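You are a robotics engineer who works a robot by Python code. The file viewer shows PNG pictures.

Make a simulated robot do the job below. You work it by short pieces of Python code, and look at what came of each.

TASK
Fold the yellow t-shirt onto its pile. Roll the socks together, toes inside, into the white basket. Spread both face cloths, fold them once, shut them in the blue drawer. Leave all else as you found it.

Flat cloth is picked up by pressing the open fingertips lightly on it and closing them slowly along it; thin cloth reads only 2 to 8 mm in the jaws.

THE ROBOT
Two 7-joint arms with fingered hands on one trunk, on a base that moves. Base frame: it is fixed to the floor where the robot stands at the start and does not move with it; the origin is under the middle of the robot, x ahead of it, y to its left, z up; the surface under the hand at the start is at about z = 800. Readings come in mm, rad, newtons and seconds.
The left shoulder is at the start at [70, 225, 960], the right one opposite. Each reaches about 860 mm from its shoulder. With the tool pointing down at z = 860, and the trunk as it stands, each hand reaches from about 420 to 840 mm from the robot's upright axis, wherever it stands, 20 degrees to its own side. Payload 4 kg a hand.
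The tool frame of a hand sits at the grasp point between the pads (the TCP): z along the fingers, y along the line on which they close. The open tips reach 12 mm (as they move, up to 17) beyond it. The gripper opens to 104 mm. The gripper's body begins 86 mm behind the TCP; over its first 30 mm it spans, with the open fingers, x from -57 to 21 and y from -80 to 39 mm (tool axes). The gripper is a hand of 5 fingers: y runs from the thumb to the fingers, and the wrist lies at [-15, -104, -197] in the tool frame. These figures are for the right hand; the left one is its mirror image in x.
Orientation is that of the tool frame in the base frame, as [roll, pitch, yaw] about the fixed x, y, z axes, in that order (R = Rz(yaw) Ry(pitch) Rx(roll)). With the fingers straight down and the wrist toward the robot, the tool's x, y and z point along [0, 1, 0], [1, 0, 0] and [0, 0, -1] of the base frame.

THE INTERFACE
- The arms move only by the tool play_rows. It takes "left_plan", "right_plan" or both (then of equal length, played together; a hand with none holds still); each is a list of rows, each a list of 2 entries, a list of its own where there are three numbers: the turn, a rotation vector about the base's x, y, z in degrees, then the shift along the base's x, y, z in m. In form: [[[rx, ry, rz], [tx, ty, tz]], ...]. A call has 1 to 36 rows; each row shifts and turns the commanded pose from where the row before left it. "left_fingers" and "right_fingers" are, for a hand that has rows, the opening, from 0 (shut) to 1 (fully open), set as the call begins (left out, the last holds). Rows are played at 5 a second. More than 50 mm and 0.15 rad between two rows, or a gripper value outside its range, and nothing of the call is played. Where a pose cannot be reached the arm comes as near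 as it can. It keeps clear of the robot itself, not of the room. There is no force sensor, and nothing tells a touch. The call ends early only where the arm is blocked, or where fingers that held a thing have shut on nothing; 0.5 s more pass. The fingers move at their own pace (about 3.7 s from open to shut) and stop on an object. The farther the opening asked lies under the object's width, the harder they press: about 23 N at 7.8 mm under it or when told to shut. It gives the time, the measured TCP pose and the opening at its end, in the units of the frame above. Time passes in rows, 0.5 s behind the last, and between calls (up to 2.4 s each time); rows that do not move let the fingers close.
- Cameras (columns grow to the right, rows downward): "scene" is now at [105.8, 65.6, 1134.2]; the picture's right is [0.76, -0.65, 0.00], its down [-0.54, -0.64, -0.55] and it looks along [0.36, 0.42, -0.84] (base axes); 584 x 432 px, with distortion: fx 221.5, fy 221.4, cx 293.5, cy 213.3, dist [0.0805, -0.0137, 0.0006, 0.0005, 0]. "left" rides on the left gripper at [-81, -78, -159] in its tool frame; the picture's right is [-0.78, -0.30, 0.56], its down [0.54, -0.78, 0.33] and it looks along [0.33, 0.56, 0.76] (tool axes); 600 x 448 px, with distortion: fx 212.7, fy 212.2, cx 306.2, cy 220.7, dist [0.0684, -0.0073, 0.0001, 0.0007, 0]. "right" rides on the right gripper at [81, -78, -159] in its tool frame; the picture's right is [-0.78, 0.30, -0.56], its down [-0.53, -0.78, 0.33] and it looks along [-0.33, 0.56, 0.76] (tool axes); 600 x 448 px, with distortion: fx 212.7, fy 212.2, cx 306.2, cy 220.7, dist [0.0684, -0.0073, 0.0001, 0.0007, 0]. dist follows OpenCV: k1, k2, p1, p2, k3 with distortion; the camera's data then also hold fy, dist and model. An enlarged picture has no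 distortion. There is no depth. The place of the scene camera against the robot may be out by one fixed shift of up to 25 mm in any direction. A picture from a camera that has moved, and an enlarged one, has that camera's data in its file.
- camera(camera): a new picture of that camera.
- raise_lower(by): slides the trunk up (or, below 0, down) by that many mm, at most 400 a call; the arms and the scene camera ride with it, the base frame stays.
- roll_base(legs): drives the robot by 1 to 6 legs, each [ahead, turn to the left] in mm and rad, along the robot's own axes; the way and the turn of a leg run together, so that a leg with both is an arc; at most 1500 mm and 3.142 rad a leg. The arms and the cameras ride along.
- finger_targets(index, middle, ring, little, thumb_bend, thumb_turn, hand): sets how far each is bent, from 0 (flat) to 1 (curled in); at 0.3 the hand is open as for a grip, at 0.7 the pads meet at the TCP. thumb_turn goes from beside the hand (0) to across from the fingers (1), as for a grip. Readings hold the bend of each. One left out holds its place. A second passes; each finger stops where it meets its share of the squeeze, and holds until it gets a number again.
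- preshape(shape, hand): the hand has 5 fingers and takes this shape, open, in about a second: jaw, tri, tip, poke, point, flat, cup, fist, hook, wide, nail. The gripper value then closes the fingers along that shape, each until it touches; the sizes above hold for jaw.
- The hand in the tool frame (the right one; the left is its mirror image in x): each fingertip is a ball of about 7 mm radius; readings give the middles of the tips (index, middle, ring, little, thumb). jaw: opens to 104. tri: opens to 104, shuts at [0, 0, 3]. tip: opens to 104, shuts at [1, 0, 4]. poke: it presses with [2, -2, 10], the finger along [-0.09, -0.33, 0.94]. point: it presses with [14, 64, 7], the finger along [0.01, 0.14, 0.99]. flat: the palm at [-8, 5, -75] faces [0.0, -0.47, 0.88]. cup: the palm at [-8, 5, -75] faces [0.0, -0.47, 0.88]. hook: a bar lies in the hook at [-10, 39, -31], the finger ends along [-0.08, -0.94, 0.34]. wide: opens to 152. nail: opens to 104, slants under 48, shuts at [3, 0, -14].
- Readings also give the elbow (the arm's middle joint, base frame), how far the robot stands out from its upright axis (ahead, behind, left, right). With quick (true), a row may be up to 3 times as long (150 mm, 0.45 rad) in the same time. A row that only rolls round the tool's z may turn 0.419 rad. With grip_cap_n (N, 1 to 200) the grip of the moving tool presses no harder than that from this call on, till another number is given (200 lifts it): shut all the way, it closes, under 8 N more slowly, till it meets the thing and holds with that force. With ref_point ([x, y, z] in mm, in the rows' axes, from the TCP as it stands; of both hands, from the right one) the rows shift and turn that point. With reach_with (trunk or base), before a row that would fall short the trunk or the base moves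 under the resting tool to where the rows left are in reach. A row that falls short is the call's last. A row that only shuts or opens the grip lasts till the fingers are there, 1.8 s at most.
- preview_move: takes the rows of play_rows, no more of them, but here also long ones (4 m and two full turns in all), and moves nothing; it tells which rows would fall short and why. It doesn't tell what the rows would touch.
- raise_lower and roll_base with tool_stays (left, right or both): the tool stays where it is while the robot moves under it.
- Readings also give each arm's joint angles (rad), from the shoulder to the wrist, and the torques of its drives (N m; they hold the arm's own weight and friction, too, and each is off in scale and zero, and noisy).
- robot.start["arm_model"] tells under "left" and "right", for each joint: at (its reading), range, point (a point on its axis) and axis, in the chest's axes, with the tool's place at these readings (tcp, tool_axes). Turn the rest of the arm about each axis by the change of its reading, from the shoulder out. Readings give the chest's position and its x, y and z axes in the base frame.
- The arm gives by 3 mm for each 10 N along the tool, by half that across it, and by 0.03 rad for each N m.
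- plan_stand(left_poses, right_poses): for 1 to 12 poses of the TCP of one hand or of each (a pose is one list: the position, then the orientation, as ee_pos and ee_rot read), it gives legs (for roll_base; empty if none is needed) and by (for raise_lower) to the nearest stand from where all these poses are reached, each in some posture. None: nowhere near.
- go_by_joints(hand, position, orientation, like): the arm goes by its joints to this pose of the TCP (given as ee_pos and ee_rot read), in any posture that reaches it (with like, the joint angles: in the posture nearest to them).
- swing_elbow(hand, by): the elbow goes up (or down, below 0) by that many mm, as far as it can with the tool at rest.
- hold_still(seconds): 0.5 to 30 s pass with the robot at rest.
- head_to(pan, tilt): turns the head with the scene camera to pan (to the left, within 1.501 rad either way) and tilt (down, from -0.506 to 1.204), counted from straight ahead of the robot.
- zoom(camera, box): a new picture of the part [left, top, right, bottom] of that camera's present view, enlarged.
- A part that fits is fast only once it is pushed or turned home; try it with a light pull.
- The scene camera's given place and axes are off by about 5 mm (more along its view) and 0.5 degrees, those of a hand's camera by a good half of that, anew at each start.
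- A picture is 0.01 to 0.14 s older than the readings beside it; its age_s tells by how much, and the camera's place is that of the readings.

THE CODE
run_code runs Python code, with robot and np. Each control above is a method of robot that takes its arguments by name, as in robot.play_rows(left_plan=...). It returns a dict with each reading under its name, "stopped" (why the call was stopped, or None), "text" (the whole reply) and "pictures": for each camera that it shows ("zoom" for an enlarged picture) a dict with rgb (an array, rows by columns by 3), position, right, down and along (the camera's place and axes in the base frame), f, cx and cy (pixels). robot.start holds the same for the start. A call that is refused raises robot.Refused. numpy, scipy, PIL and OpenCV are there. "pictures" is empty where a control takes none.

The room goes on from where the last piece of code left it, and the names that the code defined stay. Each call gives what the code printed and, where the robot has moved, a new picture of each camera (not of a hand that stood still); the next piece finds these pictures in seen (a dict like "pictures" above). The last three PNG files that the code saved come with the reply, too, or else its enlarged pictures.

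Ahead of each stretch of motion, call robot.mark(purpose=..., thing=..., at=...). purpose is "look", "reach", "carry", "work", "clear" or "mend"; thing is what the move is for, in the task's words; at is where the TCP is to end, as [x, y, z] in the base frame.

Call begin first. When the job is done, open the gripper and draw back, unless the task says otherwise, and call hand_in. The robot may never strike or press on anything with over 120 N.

Request:
begin()

```text
The code runs in /workdir/runs/start0.
clock: 0.0
left_ee_pos: [392.4, 468.9, 837.6]
left_ee_rot: [3.14, -0.002, 1.573]
left_finger_gap: 103.6
left_shape: jaw
left_bend: [0.3, 0.3, 0.3, 0.3, 0.3, 0.97]
left_fingertips: [[-6.2, 58.2, 2.7], [11.3, 58.9, 3.9], [28.3, 60.0, 0.1], [42.5, 57.3, -18.6], [0.6, -58.6, 2.4]]
left_joint angles: [0.99, 1.972, -0.902, 2.129, 1.646, -0.934, 0.288]
left_joint torques: [2.71, 7.05, 7.63, -2.59, -0.01, 0.85, -0.01]
left_elbow: [-19.0, 535.0, 1033.0]
right_ee_pos: [437.6, 53.8, 854.6]
right_ee_rot: [3.142, 0.0, 1.571]
right_finger_gap: 103.6
right_shape: jaw
right_bend: [0.3, 0.3, 0.3, 0.3, 0.3, 0.97]
right_fingertips: [[6.1, 57.8, 3.0], [-11.5, 59.5, 4.7], [-28.0, 59.5, 0.0], [-43.3, 57.2, -18.3], [-0.3, -58.5, 1.7]]
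right_joint angles: [1.859, 0.19, -1.527, 1.984, -1.904, 1.688, -1.375]
right_joint torques: [18.57, 1.64, 8.66, -1.11, -0.56, 0.14, -0.06]
right_elbow: [384.0, -268.0, 1054.0]
trunk travel left (down, up): [-455.0, 485.0]
robot x, y, heading: [-0.4, 0.6, 0.001]
stands out: [510.0, 270.0, 600.0, 330.0]
chest position: [0.1, 0.3, 959.9]
chest axes: [[1.0, 0.0, -0.0001], [0.0, 1.0, -0.0002], [0.0001, 0.0002, 1.0]]
head pan, tilt: [0.866, 0.991]
at 0 s; pictures: scene, right, left
```

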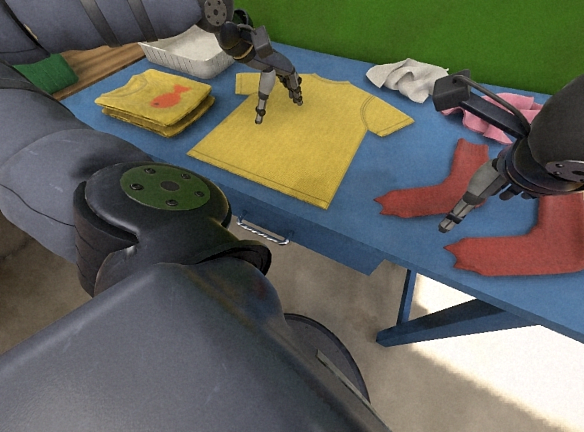

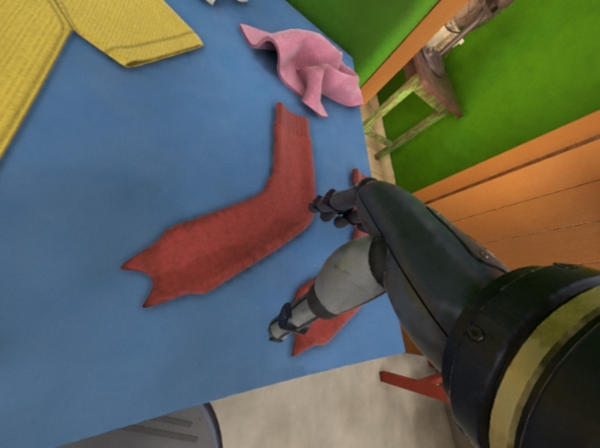

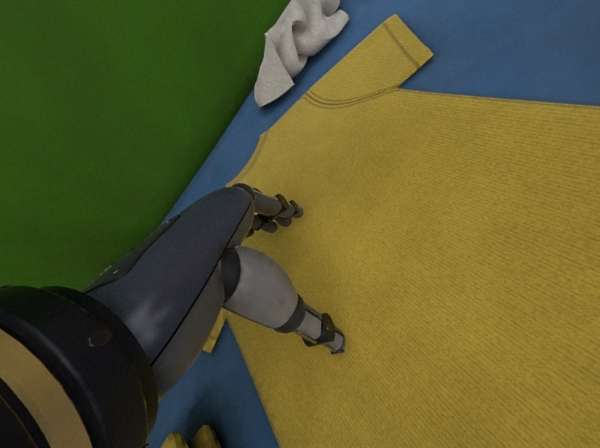

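```python
import numpy as np, cv2, json
from PIL import Image
print(robot.start.keys())
for k,v in robot.start['pictures'].items():
    print(k,{a:(b if a!='rgb' else b.shape) for a,b in v.items()})
print(json.dumps(robot.start['arm_model'],default=str))
r=robot.zoom(camera='scene',box=[60,10,260,160])
r=robot.zoom(camera='scene',box=[160,40,440,250])
r=robot.zoom(camera='scene',box=[344,40,584,290])
print({a:(b if a!='rgb' else b.shape) for a,b in r['pictures']['zoom'].items()})
```

```text
dict_keys(['stopped', 'text', 'clock', 'left_ee_pos', 'left_ee_rot', 'left_finger_gap', 'left_shape', 'left_bend', 'left_fingertips', 'left_joint angles', 'left_joint torques', 'left_elbow', 'right_ee_pos', 'right_ee_rot', 'right_finger_gap', 'right_shape', 'right_bend', 'right_fingertips', 'right_joint angles', 'right_joint torques', 'right_elbow', 'trunk travel left (down, up)', 'robot x, y, heading', 'stands out', 'chest position', 'chest axes', 'head pan, tilt', 'pictures', 'arm_model'])
scene {'position': array([ 105.8,   65.6, 1134.2]), 'right': array([ 0.7611, -0.6487,  0.    ]), 'down': array([-0.5428, -0.6369, -0.5475]), 'along': array([ 0.3552,  0.4166, -0.8368]), 'f': 221.5, 'cx': 293.5, 'cy': 213.3, 'fy': 221.4, 'dist': array([ 0.0805, -0.0137,  0.0006,  0.0005,  0.    ]), 'model': 'radial', 'age_s': 0.099, 'rgb': (432, 584, 3)}
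right {'position': array([ 359.4,  134.2, 1015.1]), 'right': array([ 0.2976, -0.7761,  0.5559]), 'down': array([-0.7773, -0.5351, -0.3311]), 'along': array([ 0.5544, -0.3336, -0.7625]), 'f': 212.7, 'cx': 306.2, 'cy': 220.7, 'fy': 212.2, 'dist': array([ 0.0684, -0.0073,  0.0001,  0.0007,  0.    ]), 'model': 'radial', 'age_s': 0.095, 'rgb': (448, 600, 3)}
left {'position': array([313.7, 387.1, 996.6]), 'right': array([-0.2947, -0.7754, -0.5584]), 'down': array([-0.7775,  0.5343, -0.3316]), 'along': array([ 0.5556,  0.3364, -0.7604]), 'f': 212.7, 'cx': 306.2, 'cy': 220.7, 'fy': 212.2, 'dist': array([ 0.0684, -0.0073,  0.0001,  0.0007,  0.    ]), 'model': 'radial', 'age_s': 0.08, 'rgb': (448, 600, 3)}
{"left": {"at": [0.9903, 1.97205, -0.90216, 2.12878, 1.64602, -0.93358, 0.28833], "range": [[-1.15192, 2.96706], [-0.40143, 2.56563], [-2.56563, 2.56563], [0.03491, 2.51327], [-2.86234, 2.86234], [-2.00713, 2.00713], [-3.00197, 3.00197]], "point": [[69.9, 154.8, 0.1], [69.9, 224.8, 0.1], [37.5, 315.9, 21.3], [-19.0, 534.7, 73.3], [82.0, 531.0, 77.3], [287.3, 483.0, 75.2], [320.5, 483.1, 31.4]], "axis": [[0.0, -1.0, -0.0002], [0.5484, -0.0002, 0.8362], [0.3266, -0.9205, -0.2144], [0.0469, 0.2423, -0.9691], [-0.9737, 0.2275, 0.0097], [-0.2257, -0.9587, -0.1731], [-0.6035, -0.0019, 0.7974]], "slides": [false, false, false, false, false, false, false], "tcp": [392.2, 468.5, -121.8], "tool_axes": [[-0.001, 1.0, 0.0016], [1.0, 0.001, 0.0021], [0.0021, 0.0016, -1.0]]}, "right": {"at": [1.85808, 0.19024, -1.52629, 1.98479, -1.90398, 1.68721, -1.37462], "range": [[-1.15192, 2.96706], [-0.40143, 2.56563], [-2.56563, 2.56563], [0.03491, 2.51327], [-2.86234, 2.86234], [-2.00713, 2.00713], [-3.00197, 3.00197]], "point": [[69.9, -155.2, 0.0], [69.9, -225.2, 0.0], [163.1, -243.9, 27.6], [384.0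, -268.0, 93.8], [380.3, -166.9, 97.3], [333.0, 38.4, 92.3], [366.1, 38.4, 48.4]], "axis": [[0.0, -1.0, -0.0002], [0.2834, 0.0002, -0.959], [0.9417, -0.1891, 0.2783], [-0.2912, -0.0439, 0.9557], [-0.2245, 0.9742, -0.0237], [-0.7835, -0.1949, -0.59], [0.6015, 0.0, -0.7988]], "slides": [false, false, false, false, false, false, false], "tcp": [437.4, 53.4, -105.0], "tool_axes": [[0.0001, 1.0, 0.0], [1.0, -0.0001, -0.0003], [-0.0003, 0.0, -1.0]]}}
{'position': array([ 105.8,   65.6, 1134.2]), 'right': array([ 0.7611, -0.6487,  0.    ]), 'down': array([-0.5428, -0.6369, -0.5475]), 'along': array([ 0.3552,  0.4166, -0.8368]), 'f': 399.6, 'cx': 82.0, 'cy': 299.8, 'age_s': 0.099, 'rgb': (436, 584, 3)}
at 0 s; pictures: 002_zoom.png, 003_zoom.png, 004_zoom.png
```

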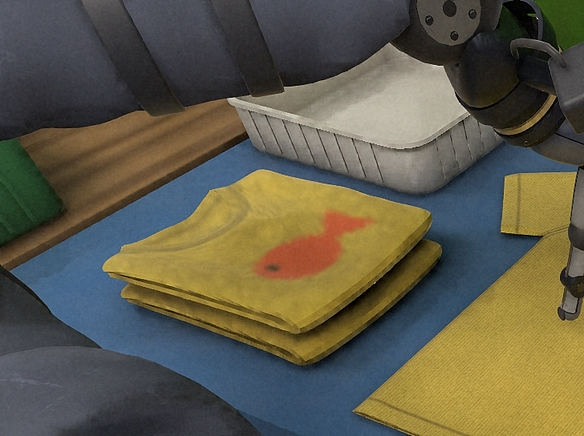

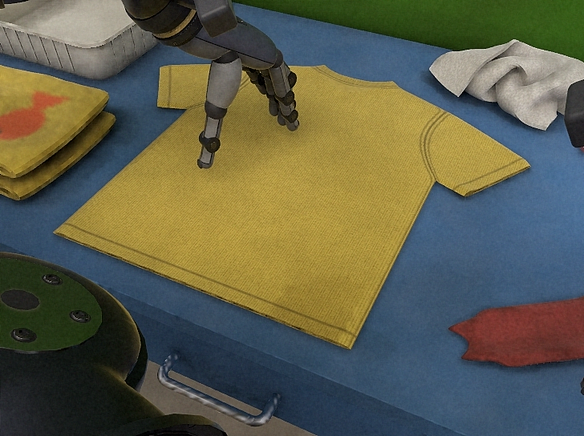

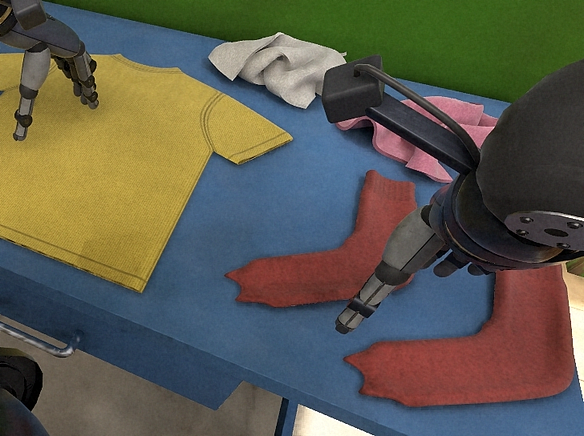

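```python
from scipy.spatial.transform import Rotation as Rot
def Kof(p):
    return np.array([[p['f'],0,p['cx']],[0,p.get('fy',p['f']),p['cy']],[0,0,1.]]), np.array(p.get('dist',np.zeros(5)),float)
def Rof(p): return np.stack([p['right'],p['down'],p['along']],1).astype(float)
def ray(p,uv):
    K,d=Kof(p)
    n=cv2.undistortPointsIter(np.array(uv,float).reshape(-1,1,2),K,d,None,None,(cv2.TERM_CRITERIA_COUNT|cv2.TERM_CRITERIA_EPS,50,1e-9)).reshape(-1,2)
    v=np.c_[n,np.ones(len(n))]@Rof(p).T
    return v/np.linalg.norm(v,axis=1,keepdims=True)
def onz(p,uv,z):
    v=ray(p,uv); o=np.array(p['position'])
    return (o+v*((z-o[2])/v[:,2])[:,None]).squeeze()
def proj(p,P):
    P=np.array(P,float).reshape(-1,3); c=(P-p['position'])@Rof(p)
    K,d=Kof(p); zc=np.where(c[:,2]>1,c[:,2],np.nan)
    x=c[:,0]/zc;y=c[:,1]/zc;r2=x*x+y*y
    r2=np.where(r2<5,r2,np.nan)
    k=1+d[0]*r2+d[1]*r2*r2
    xd=x*k+2*d[2]*x*y+d[3]*(r2+2*x*x); yd=y*k+d[2]*(r2+2*y*y)+2*d[3]*x*y
    return np.c_[K[0,0]*xd+K[0,2],K[1,1]*yd+K[1,2]]
def tri(*obs):
    A=np.zeros((3,3));b=np.zeros(3);L=[]
    for p,uv in obs:
        v=ray(p,uv)[0];o=np.array(p['position']);M=np.eye(3)-np.outer(v,v);A+=M;b+=M@o;L.append((M,o))
    X=np.linalg.solve(A,b)
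    return X.round(1),[round(float(np.linalg.norm(M@(X-o))),1) for M,o in L]
def ortho(p,z,xr,yr,s=1.0,grid=50,name=None):
    # picture: up = +x, left = +y
    xs=np.arange(xr[1],xr[0],-1/s); ys=np.arange(yr[1],yr[0],-1/s)
    Y,X=np.meshgrid(ys,xs)
    uv=proj(p,np.c_[X.ravel(),Y.ravel(),np.full(X.size,z)])
    uv=np.nan_to_num(uv,nan=-10).astype(np.float32).reshape(X.shape+(2,))
    im=cv2.remap(np.ascontiguousarray(p['rgb']),uv[...,0],uv[...,1],cv2.INTER_CUBIC)
    if grid:
        ov=im.copy()
        for x in range(int(np.ceil(xr[0]/grid)*grid),int(xr[1])+1,grid):
            r=int(round((xr[1]-x)*s)); cv2.line(ov,(0,r),(im.shape[1],r),(255,255,255),1)
        for y in range(int(np.ceil(yr[0]/grid)*grid),int(yr[1])+1,grid):
            c=int(round((yr[1]-y)*s)); cv2.line(ov,(c,0),(c,im.shape[0]),(255,255,255),1)
        im=cv2.addWeighted(im,.72,ov,.28,0)
        for x in range(int(np.ceil(xr[0]/grid)*grid),int(xr[1])+1,grid):
            r=int(round((xr[1]-x)*s)); cv2.putText(im,str(x),(2,r-2),0,0.4,(255,255,255),1,cv2.LINE_AA)
        for y in range(int(np.ceil(yr[0]/grid)*grid),int(yr[1])+1,grid):
            c=int(round((yr[1]-y)*s)); cv2.putText(im,str(y),(c+2,12),0,0.4,(255,255,255),1,cv2.LINE_AA)
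    if name: Image.fromarray(im).save(name)
    return im
S0=robot.start['pictures']
ortho(S0['scene'],800,(150,850),(-250,1100),1.0,name='o_scene.png')
ortho(S0['right'],800,(150,850),(-350,550),1.2,name='o_right.png')
ortho(S0['left'],800,(150,850),(100,1000),1.2,name='o_left.png')
```

```text
at 0 s; pictures: o_scene.png, o_right.png, o_left.png
```

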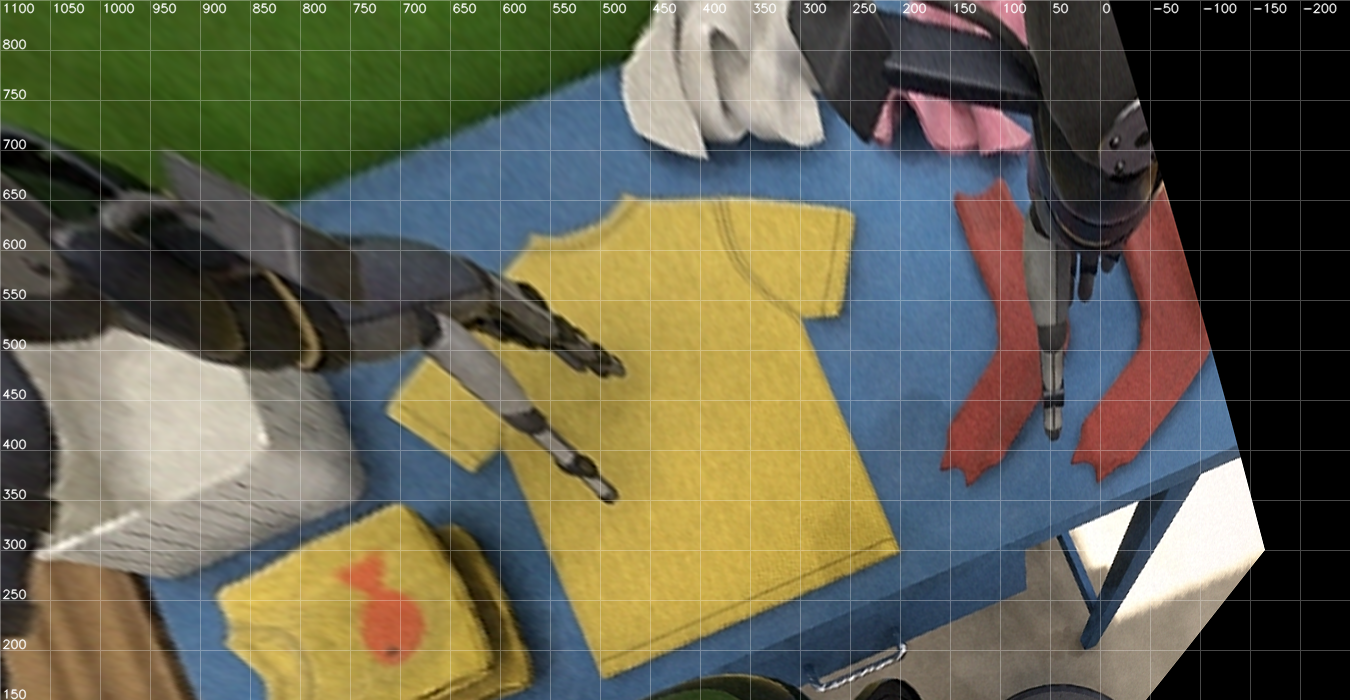

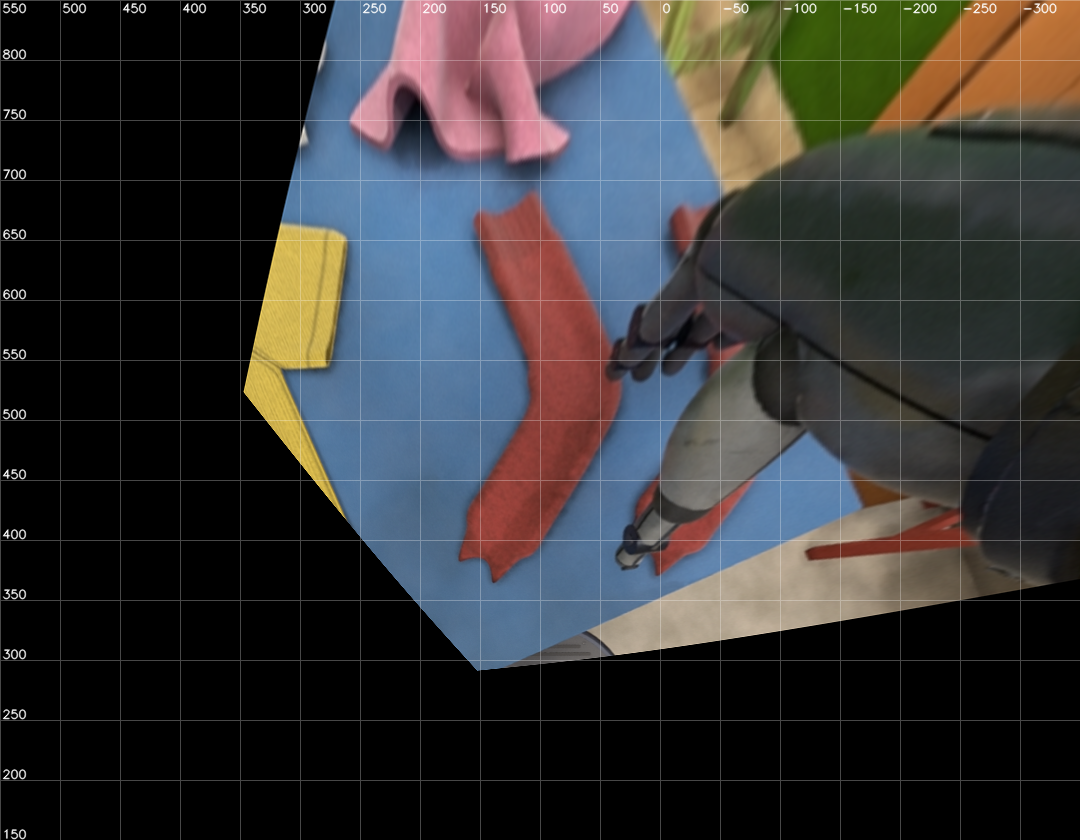

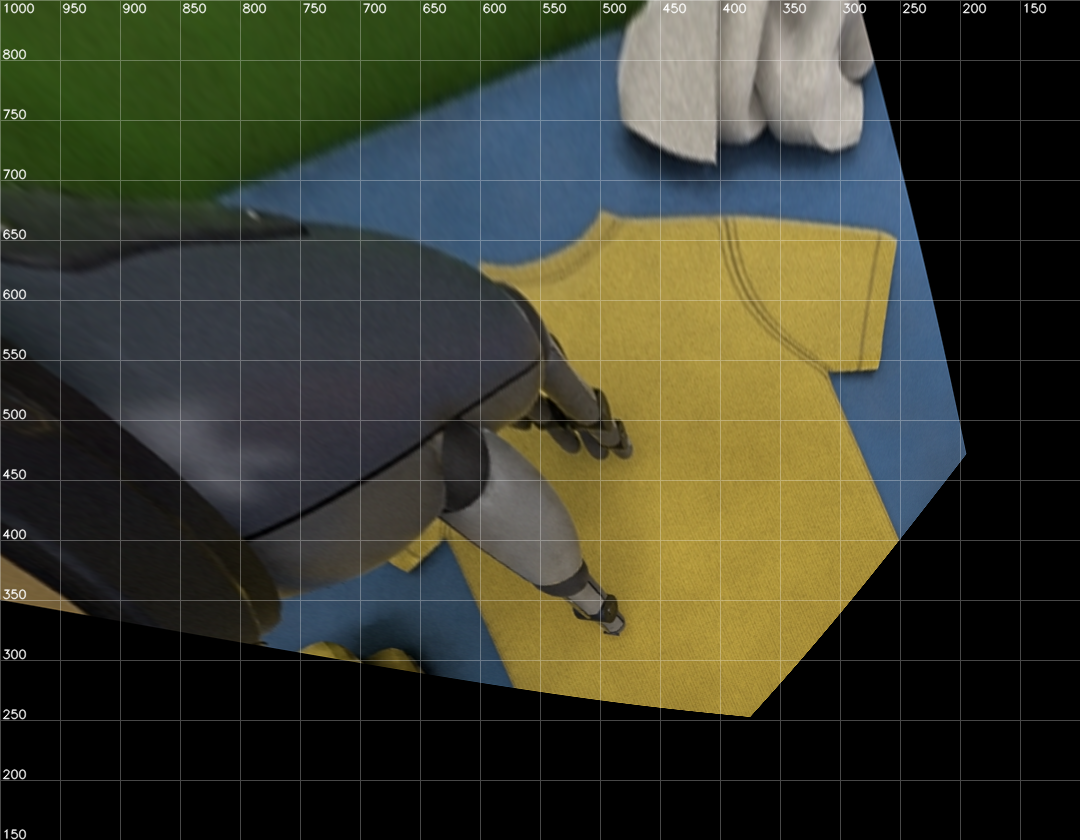

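```python
print([m for m in dir(robot) if not m.startswith('_')])
z1=robot.zoom(camera='scene',box=[270,160,370,235])['pictures']['zoom']
z2=robot.zoom(camera='right',box=[100,90,340,320])['pictures']['zoom']
z3=robot.zoom(camera='left',box=[230,0,450,165])['pictures']['zoom']
```

```text
['Refused', 'start']
at 0 s; pictures: 005_zoom.png, 006_zoom.png, 007_zoom.png
```

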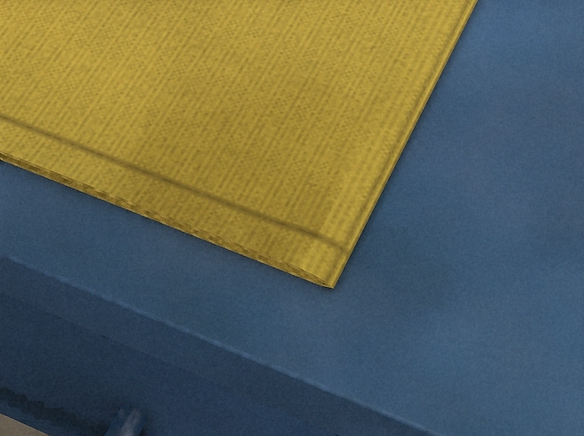

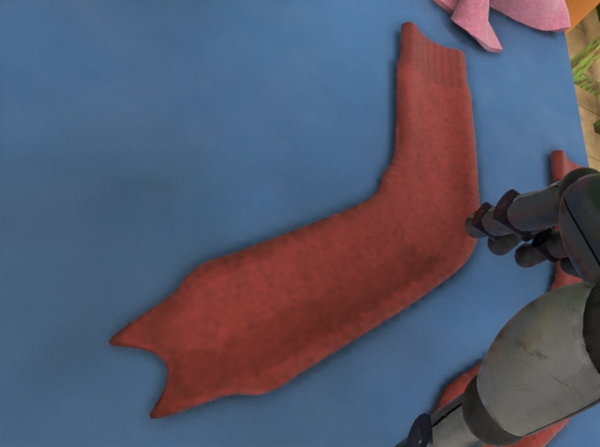

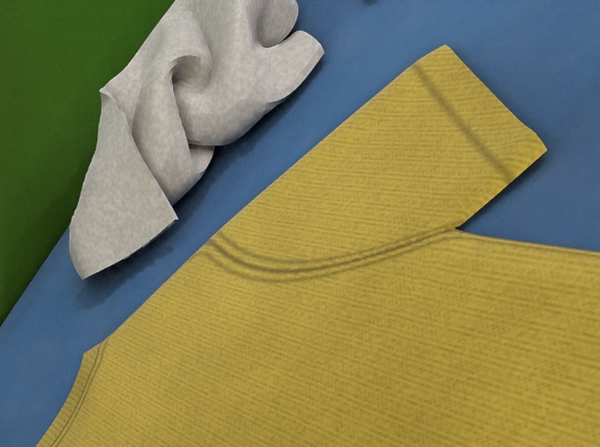

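```python
AM=robot.start['arm_model']
def fk(h,q,full=False):
    m=AM[h];R=np.eye(3);t=np.zeros(3);pts=[];axs=[]
    for i in range(7):
        p=R@np.array(m['point'][i])+t;a=R@np.array(m['axis'][i]);a/=np.linalg.norm(a)
        pts.append(p);axs.append(a)
        Ri=Rot.from_rotvec(a*(q[i]-m['at'][i])).as_matrix()
        R=Ri@R;t=Ri@(t-p)+p
    P=R@np.array(m['tcp'])+t;Rt=R@np.array(m['tool_axes']).T
    return (P,Rt,np.array(pts),np.array(axs)) if full else (P,Rt)
for h in ('left','right'):
    P,R_,pts,axs=fk(h,np.zeros(7),True);print(h,P.round(),R_.round(2),pts.round(),axs.round(2))
for k in ('scene','left','right'):
    im=cv2.resize(S0[k]['rgb'],None,fx=2,fy=2,interpolation=cv2.INTER_CUBIC)
    for h in ('left','right'):
        R_=Rot.from_euler('xyz',robot.start[h+'_ee_rot']).as_matrix()
        T=np.array(robot.start[h+'_fingertips'])@R_.T+robot.start[h+'_ee_pos']
        for u in proj(S0[k],T):
            if np.isfinite(u).all(): cv2.circle(im,(int(u[0]*2+.5),int(u[1]*2+.5)),3,(0,255,255),1)
    Image.fromarray(im).save(f's_{k}.png')
```

```text
left [  35.  210. -860.] [[ 0.   0.8 -0.6]
 [ 1.   0.   0. ]
 [ 0.  -0.6 -0.8]] [[  70.  155.    0.]
 [  70.  225.    0.]
 [  70.  225.  -99.]
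 [  90.  225. -330.]
 [  70.  225. -429.]
 [  70.  225. -640.]
 [  70.  225. -695.]] [[ 0. -1. -0.]
 [ 1. -0.  0.]
 [-0. -0.  1.]
 [-0. -1. -0.]
 [-0. -0.  1.]
 [-0. -1. -0.]
 [-0. -0.  1.]]
right [  35. -210. -860.] [[-0.   0.8 -0.6]
 [ 1.   0.   0. ]
 [ 0.  -0.6 -0.8]] [[  70. -155.    0.]
 [  70. -225.   -0.]
 [  70. -225.  -99.]
 [  90. -225. -330.]
 [  70. -225. -429.]
 [  70. -225. -640.]
 [  70. -225. -695.]] [[ 0. -1. -0.]
 [-1.  0. -0.]
 [ 0.  0. -1.]
 [-0. -1. -0.]
 [ 0.  0. -1.]
 [ 0. -1. -0.]
 [ 0.  0. -1.]]
at 0 s; pictures: s_scene.png, s_left.png, s_right.png
```

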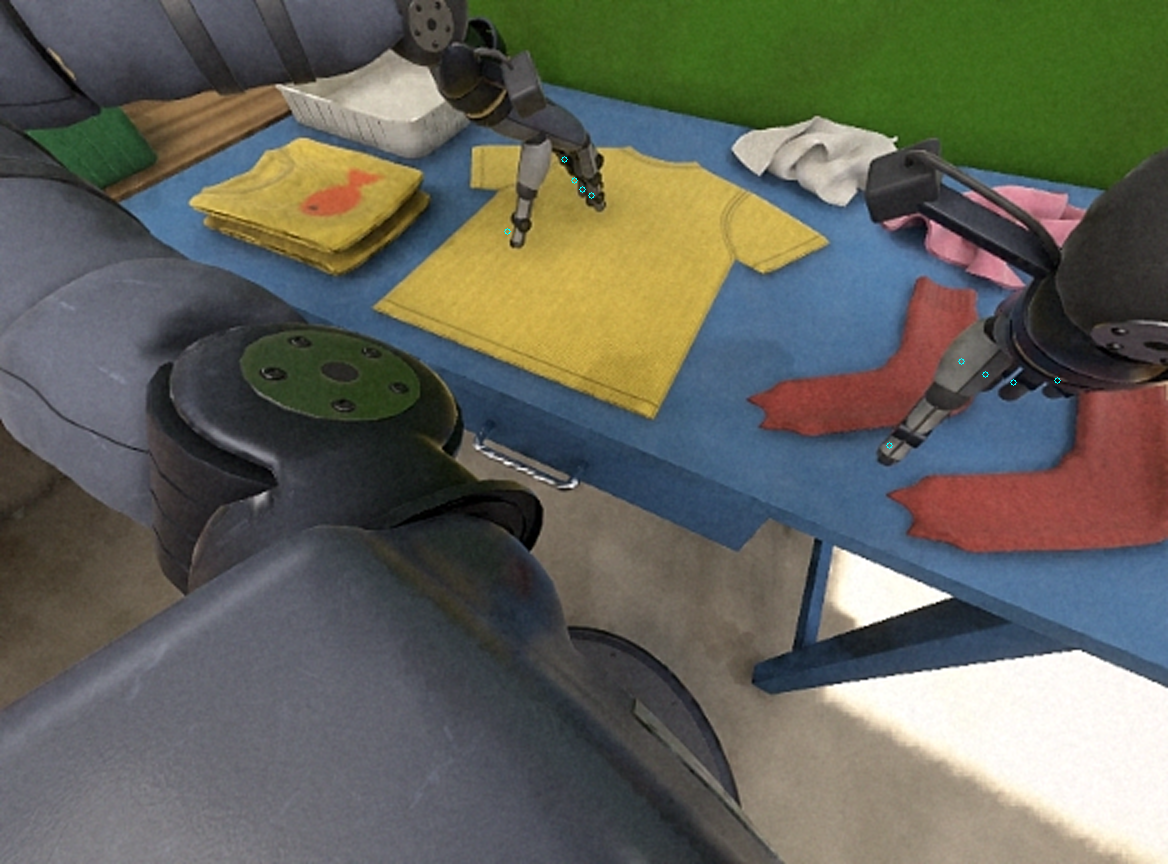

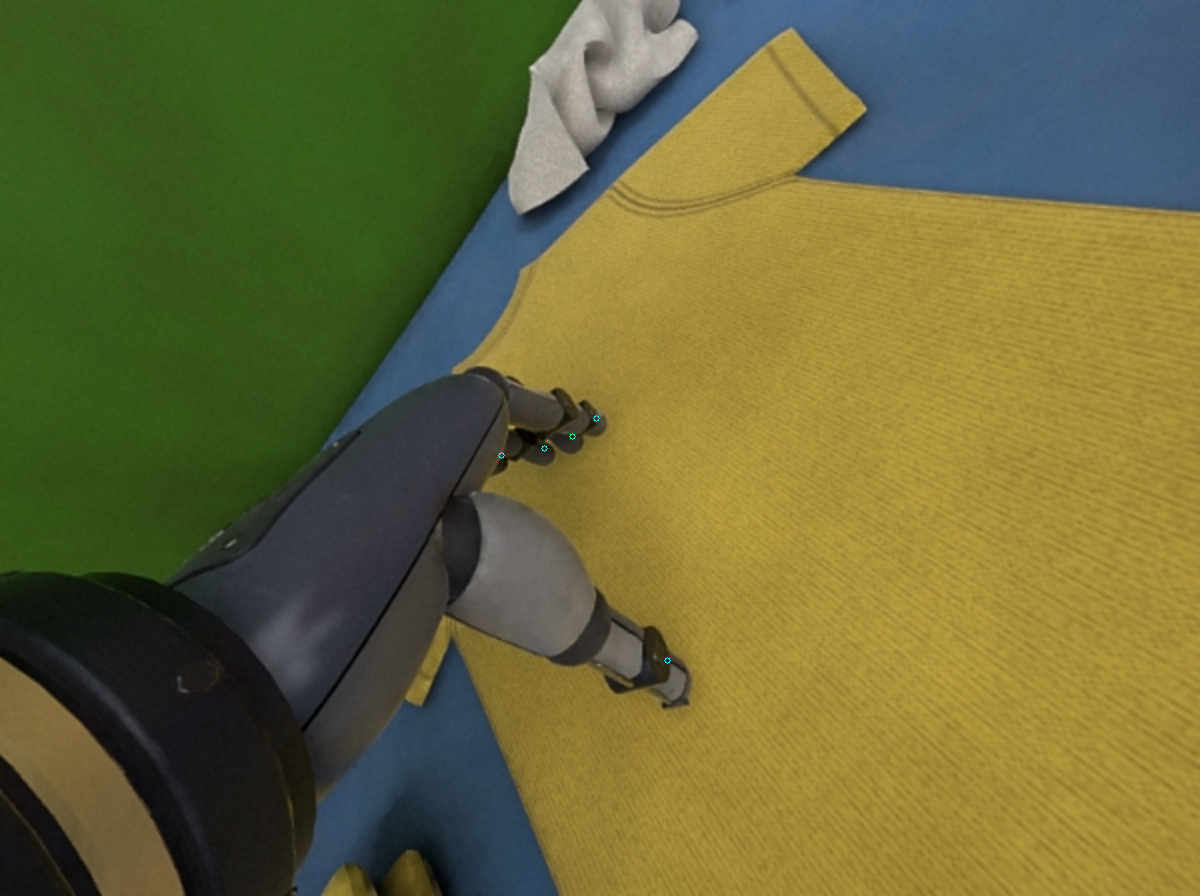

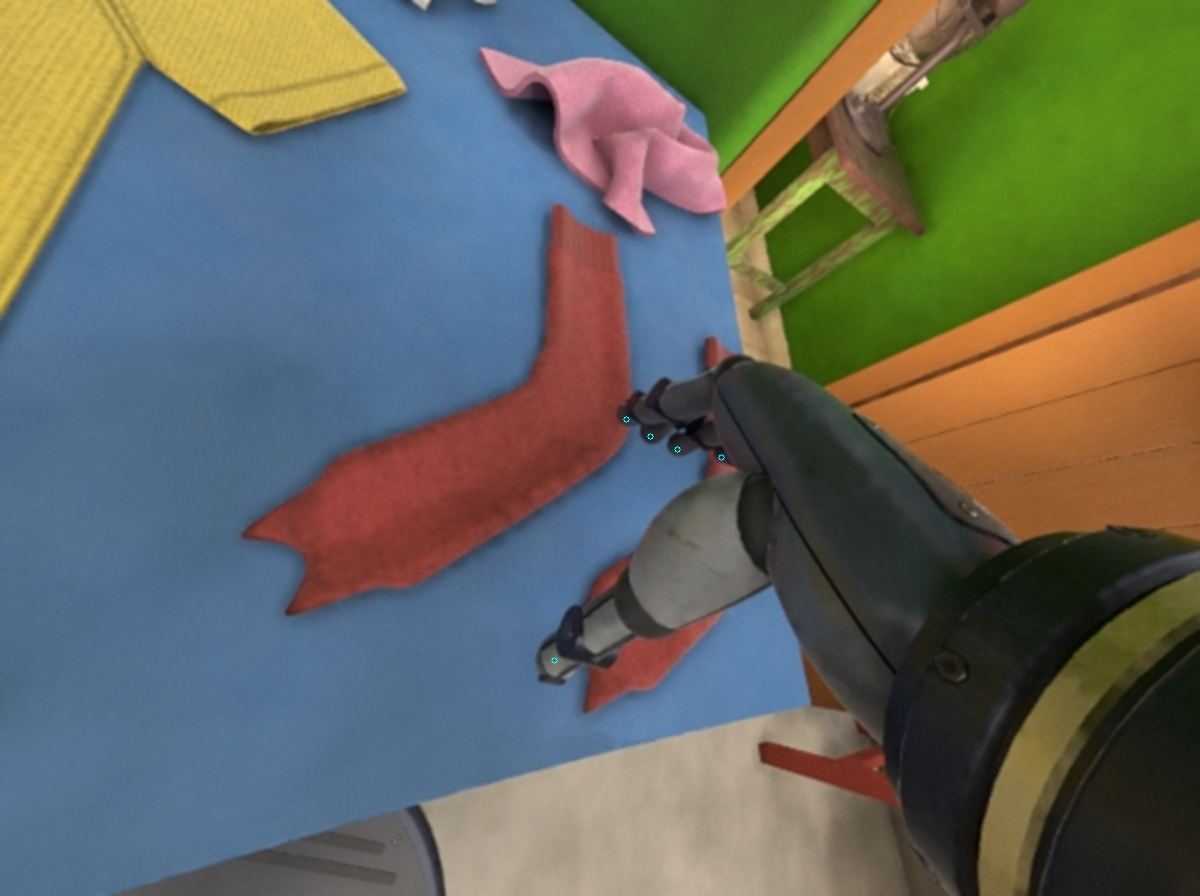

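```python
from scipy.optimize import least_squares
F={'slv_far':dict(scene=(829,241),left=(791,28),right=(406,91)),
'slv_near':dict(scene=(762,273),left=(867,109),right=(252,134)),
'pit':dict(scene=(736,260),left=(797,175),right=(146,60)),
'colR':dict(scene=(696,162),left=(523,268)),
'colL':dict(scene=(627,146),left=(455,369)),
'lslv':dict(scene=(471,188),left=(419,706)),
'toe1':dict(scene=(749,399),right=(242,536)),
'toe2':dict(scene=(759,428),right=(287,614)),
'toe3':dict(scene=(908,534),right=(586,712)),
'cuff':dict(scene=(922,277),right=(558,205)),
'pink1':dict(scene=(883,225),right=(481,48)),
'pink2':dict(scene=(1020,287),right=(653,233))}
def tipsw(r,h):
    R_=Rot.from_euler('xyz',r[h+'_ee_rot']).as_matrix()
    return np.array(r[h+'_fingertips'])@R_.T+r[h+'_ee_pos']
TL=tipsw(robot.start,'left');TR=tipsw(robot.start,'right')
known=[('scene',TL[4],(517,240)),('scene',TL[0],(598,203)),('scene',TR[4],(888,455)),('left',TL[1],(569,440)),('left',TL[2],(541,452)),('right',TR[1],(652,433)),('right',TR[2],(680,444))]
def corr(p,x,local):
    q=dict(p);R_=Rof(p)
    q['position']=p['position']+(R_@x[:3] if local else x[:3])
    R2=R_@Rot.from_rotvec(np.radians(x[3:6])).as_matrix()
    q['right'],q['down'],q['along']=R2.T
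    return q
names=list(F)
def res(x):
    C={k:corr(S0[k],x[6*i:6*i+6],k!='scene') for i,k in enumerate(('scene','left','right'))}
    r=[]
    for j,n in enumerate(names):
        X=x[18+3*j:21+3*j]
        for k,uv in F[n].items(): r+=list((proj(C[k],X)[0]-(np.array(uv)-.5)/2)/0.7)
    for k,X,uv in known: r+=list((proj(C[k],X)[0]-(np.array(uv)-.5)/2)/1.5)
    r+=list(x[0:3]/15)+list(x[3:6]/.4)+list(x[6:9]/2)+list(x[9:12]/.25)+list(x[12:15]/2)+list(x[15:18]/.25)
    zs=[x[20+3*j] for j in range(6)]; r+=list((np.array(zs)-np.mean(zs))/1.5)
    return np.array(r)
x0=np.r_[np.zeros(18),np.concatenate([onz(S0['scene'],(np.array(F[n]['scene'])-.5)/2,805) for n in names])]
sol=least_squares(res,x0);x=sol.x
print(np.sqrt(np.mean(sol.fun**2)),x[:18].reshape(3,6).round(2))
for j,n in enumerate(names):print(n,x[18+3*j:21+3*j].round(1))
CAL={k:x[6*i:6*i+6].copy() for i,k in enumerate(('scene','left','right'))}
Cs=corr(S0['scene'],CAL['scene'],False);Cr=corr(S0['right'],CAL['right'],True);Cl=corr(S0['left'],CAL['left'],True)
g=lambda C,uv,z:onz(C,(np.array(uv,float)-.5)/2,z).round(1)
print('front edge',g(Cr,[(120,895),(415,805),(808,706)],800),g(Cs,[(440,366),(769,514),(1167,690)],800))
print('back edge',g(Cl,[(335,430),(505,185)],800),g(Cr,[(575,0),(706,115)],800),g(Cs,[(555,85),(745,127),(1100,188)],800))
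print('hem',g(Cs,[(374,307),(654,418)],804))
```

```text
0.9831782161016931 [[ 1.27 -6.37  6.96  0.65 -1.1  -0.69]
 [ 1.02 -1.49  1.59  0.03  0.12 -0.12]
 [-2.26  0.92 -0.31 -0.42  0.42  0.01]]
slv_far [641.2 255.3 804.3]
slv_near [537.9 270.6 804.7]
pit [536.6 309.5 803. ]
colR [660.9 491.1 805.5]
colL [616.6 588.  805.6]
lslv [373.4 650.3 805. ]
toe1 [379.8 164.9 810.5]
toe2 [362.8 138.2 807.9]
toe3 [367.7   7.5 810.1]
cuff [630.4 149.4 823.5]
pink1 [ 38081024.3  11436449.2 -20980028. ]
pink2 [687.4  81.8 821.9]
front edge [[ 292.3  129.7  800. ]
 [ 321.9   62.8  800. ]
 [ 421.7 -167.8  800. ]] [[ 181.4  391.9  800. ]
 [ 308.7   80.1  800. ]
 [ 400.4 -138.4  800. ]]
back edge [[690.5 786.  800. ]
 [812.3 483.1 800. ]] [[924.3 243.1 800. ]
 [993.2  76.5 800. ]] [[669.7 844.4 800. ]
 [801.4 521.7 800. ]
 [977.  108.3 800. ]]
hem [[167.7 509.1 804. ]
 [301.7 204.9 804. ]]
at 0 s; pictures: none, as the robot has not moved
```

```python
F.pop('pink1');names=list(F)
x0=np.r_[np.zeros(18),np.concatenate([onz(S0['scene'],(np.array(F[n]['scene'])-.5)/2,805) for n in names])]
sol=least_squares(res,x0);x=sol.x
print(np.sqrt(np.mean(sol.fun**2)),x[:18].reshape(3,6).round(2))
for j,n in enumerate(names):print(n,x[18+3*j:21+3*j].round(1))
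CAL={k:x[6*i:6*i+6].copy() for i,k in enumerate(('scene','left','right'))}
Cs=corr(S0['scene'],CAL['scene'],False);Cr=corr(S0['right'],CAL['right'],True);Cl=corr(S0['left'],CAL['left'],True)
A=0.407
RA=Rot.from_euler('z',A).as_matrix()   # table frame -> base frame
def T(P): return np.array(P,float)@RA      # base -> table
def B(P): return np.array(P,float)@RA.T    # table -> base
g=lambda C,uv,z:T(onz(C,(np.array(uv,float)-.5)/2,z)).round(1)
print('front edge',g(Cr,[(120,895),(415,805),(808,706)],800),g(Cs,[(440,366),(769,514),(1167,690)],800))
print('back edge',g(Cl,[(335,430),(505,185)],800),g(Cr,[(575,0),(706,115)],800),g(Cs,[(555,85),(745,127),(1100,188)],800))
print('hem',g(Cs,[(374,307),(654,418)],804))
for z in (840,850,860): print('pile top',z,g(Cs,[(190,200),(302,139),(421,171),(333,251)],z))
print('pile bottom',g(Cs,[(205,224),(336,275),(429,203)],806))
print('basket bottom',g(Cs,[(295,122),(415,157),(467,125)],800))
print('handle',[g(Cs,[(478,447),(567,487)],z) for z in (720,740,760)])
def toT(p):
    q=dict(p)
    for k in ('position','right','down','along'): q[k]=T(p[k])
    return q
ortho(toT(Cs),803,(250,1000),(-400,900),1.0,name='o_scene.png');
```

```text
0.48669271616054716 [[-7.26  2.95 15.18 -0.04 -0.21 -0.14]
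 [ 1.   -1.7   1.91  0.11  0.18 -0.17]
 [-0.57  2.06 -0.09 -0.03 -0.05 -0.06]]
slv_far [639.4 256.1 806.3]
slv_near [536.4 271.3 806.5]
pit [534.7 310.  805.2]
colR [660.  489.6 806.3]
colL [615.1 585.5 806.7]
lslv [373.3 647.3 806.4]
toe1 [379.8 165.4 807.7]
toe2 [362.7 138.3 804.8]
toe3 [368.6   4.9 805.3]
cuff [657.9 151.8 806.2]
pink2 [728.3  77.4 799.7]
front edge [[ 319.2    2.7  800. ]
 [ 320.7  -70.4  800. ]
 [ 323.3 -319.1  800. ]] [[ 321.4  295.   800. ]
 [ 311.6  -45.6  800. ]
 [ 307.  -290.4  800. ]]
back edge [[944.5 447.3 800. ]
 [937.8 121.4 800. ]] [[ 949.8 -139.6  800. ]
 [ 945.1 -319.5  800. ]] [[ 941.1  498.8  800. ]
 [ 938.9  156.   800. ]
 [ 942.2 -298.6  800. ]]
hem [[356.4 406.9 804. ]
 [356.3  73.5 804. ]]
pile top 840 [[374.6 663.3 840. ]
 [540.2 660.6 840. ]
 [553.6 479.1 840. ]
 [379.6 462.3 840. ]]
pile top 850 [[366.3 642.7 850. ]
 [526.6 640.1 850. ]
 [539.5 464.4 850. ]
 [371.2 448.2 850. ]]
pile top 860 [[358.  622.  860. ]
 [512.9 619.5 860. ]
 [525.4 449.7 860. ]
 [362.7 434.  860. ]]
pile bottom [[376.1 676.9 806. ]
 [376.8 477.  806. ]
 [543.6 472.6 806. ]]
basket bottom [[628.2 789.  800. ]
 [636.3 568.6 800. ]
 [752.5 555.9 800. ]]
handle [array([[290. , 247.6, 720. ],
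       [290.6, 135.2, 720. ]]), array([[282. , 237.1, 740. ],
       [282.6, 130. , 740. ]]), array([[273.9, 226.7, 760. ],
       [274.5, 124.8, 760. ]])]
at 0 s; pictures: o_scene.png
```

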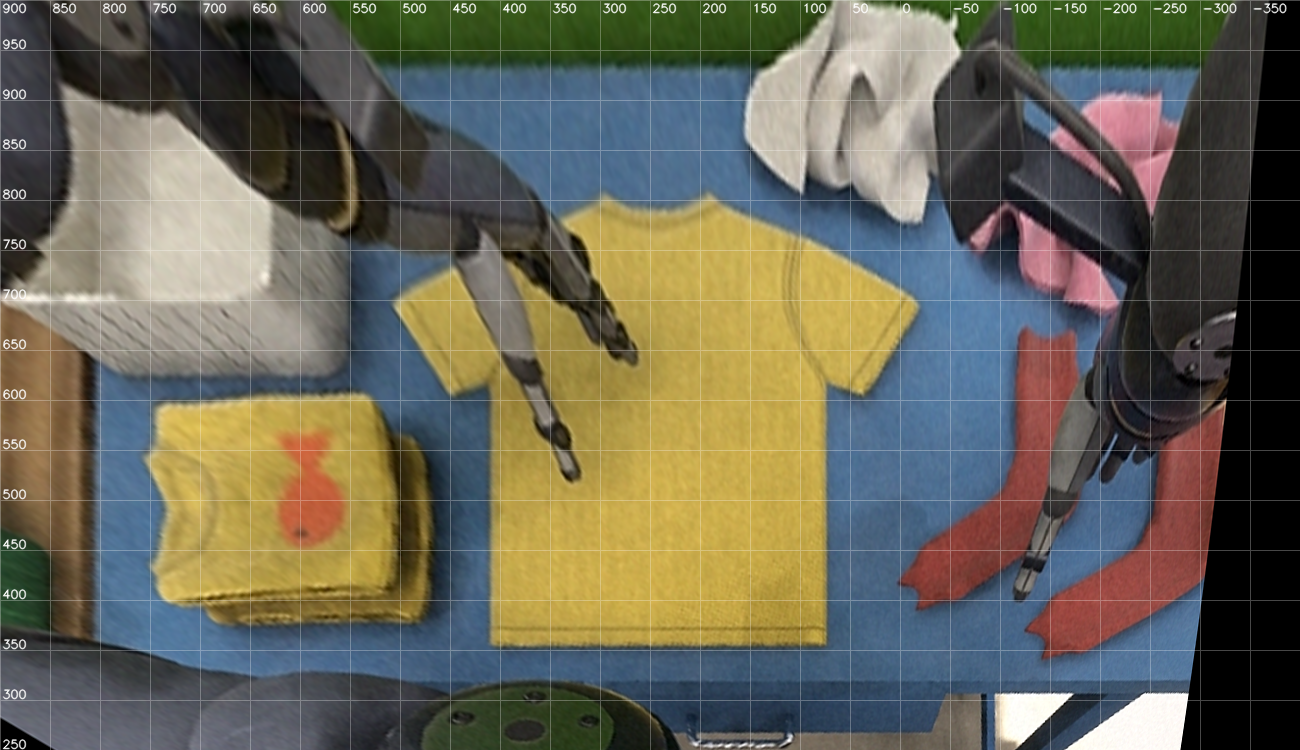

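```python
LAST=dict(robot.start)
def upd(r):
    for k,v in r.items():
        if k not in('pictures','text'): LAST[k]=v
    if r.get('stopped'): print('STOPPED',r['stopped'])
    return r
robot.mark(purpose='reach',thing='yellow t-shirt',at=[392,469,1138])
r=upd(robot.raise_lower(by=300))
robot.mark(purpose='look',thing='floor beside the table',at=[392,469,1138])
r=upd(robot.head_to(pan=1.5,tilt=0.8));print(r['text'])
```

```text
clock: 5.6
left_ee_pos: [392.1, 469.2, 1137.0]
left_ee_rot: [3.14, -0.002, 1.573]
left_finger_gap: 103.6
left_shape: jaw
left_bend: [0.3, 0.3, 0.3, 0.3, 0.3, 0.97]
left_fingertips: [[-6.2, 58.2, 2.7], [11.3, 58.9, 3.9], [28.3, 60.0, 0.1], [42.5, 57.3, -18.6], [0.6, -58.6, 2.4]]
left_joint angles: [0.997, 1.972, -0.909, 2.129, 1.644, -0.934, 0.288]
left_joint torques: [2.56, 7.05, 7.99, -2.53, -0.01, 0.84, -0.03]
left_elbow: [-19.0, 534.9, 1333.0]
right_ee_pos: [437.8, 54.0, 1154.3]
right_ee_rot: [3.142, 0.0, 1.571]
right_finger_gap: 103.6
right_shape: jaw
right_bend: [0.3, 0.3, 0.3, 0.3, 0.3, 0.97]
right_fingertips: [[6.1, 57.8, 3.0], [-11.5, 59.5, 4.7], [-28.0, 59.5, 0.0], [-43.3, 57.2, -18.3], [-0.3, -58.5, 1.7]]
right_joint angles: [1.857, 0.19, -1.527, 1.984, -1.906, 1.686, -1.374]
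right_joint torques: [19.08, 1.41, 9.03, -1.57, -0.58, 0.13, -0.03]
right_elbow: [384.0, -268.0, 1354.0]
trunk travel left (down, up): [-755.0, 185.0]
robot x, y, heading: [-0.4, 0.6, 0.001]
stands out: [510.0, 270.0, 600.0, 330.0]
chest position: [0.1, 0.3, 1260.1]
chest axes: [[1.0, 0.0, -0.0001], [0.0, 1.0, -0.0002], [0.0001, 0.0002, 1.0]]
head pan, tilt: [1.497, 0.799]
at 6 s; pictures: scene, right, left
```

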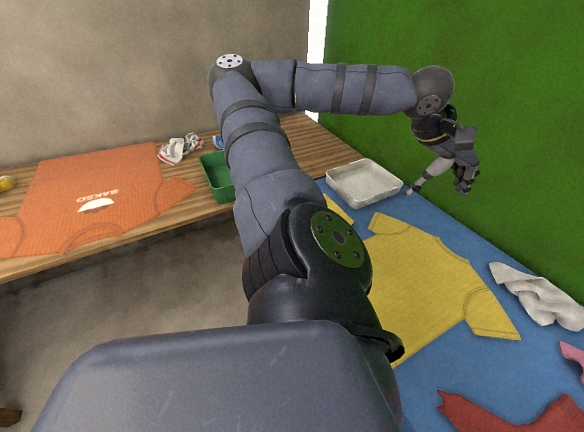

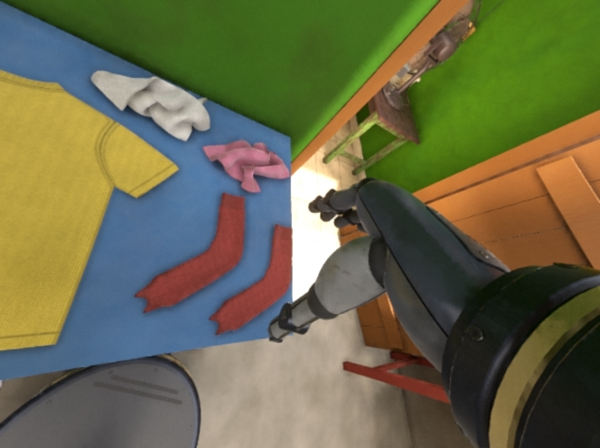

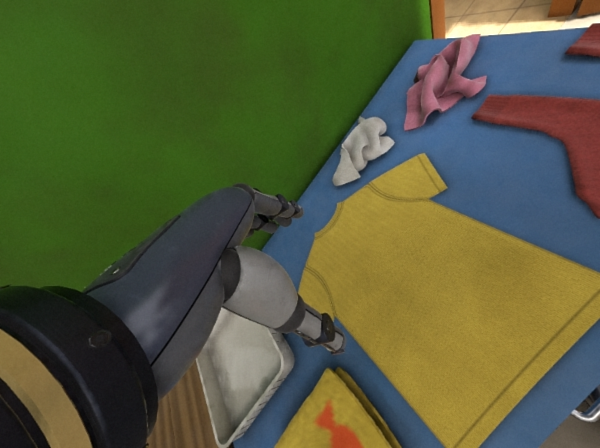

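```python
def fix(p,cam):
    """corrected camera, in the table frame"""
    x=CAL[cam].copy()
    if cam=='scene':
        hd=LAST['robot x, y, heading'][2]
        x[:3]=Rot.from_euler('z',hd).apply(x[:3])
    return toT(corr(p,x,cam!='scene'))
def cams(s): return {k:fix(s[k],k) for k in s if k in CAL}
S1=cams(seen)
print(S1['scene']['position'])
ortho(S1['scene'],800,(-700,1000),(-400,1700),0.5,grid=100,name='a.png')
ortho(S1['scene'],0,(-1000,1000),(-400,1700),0.4,grid=100,name='b.png')
ortho(S1['right'],0,(-600,1000),(-1200,800),0.4,grid=100,name='c.png');
```

```text
[  87.15746208   75.29371845 1467.77934791]
at 6 s; pictures: a.png, b.png, c.png
```

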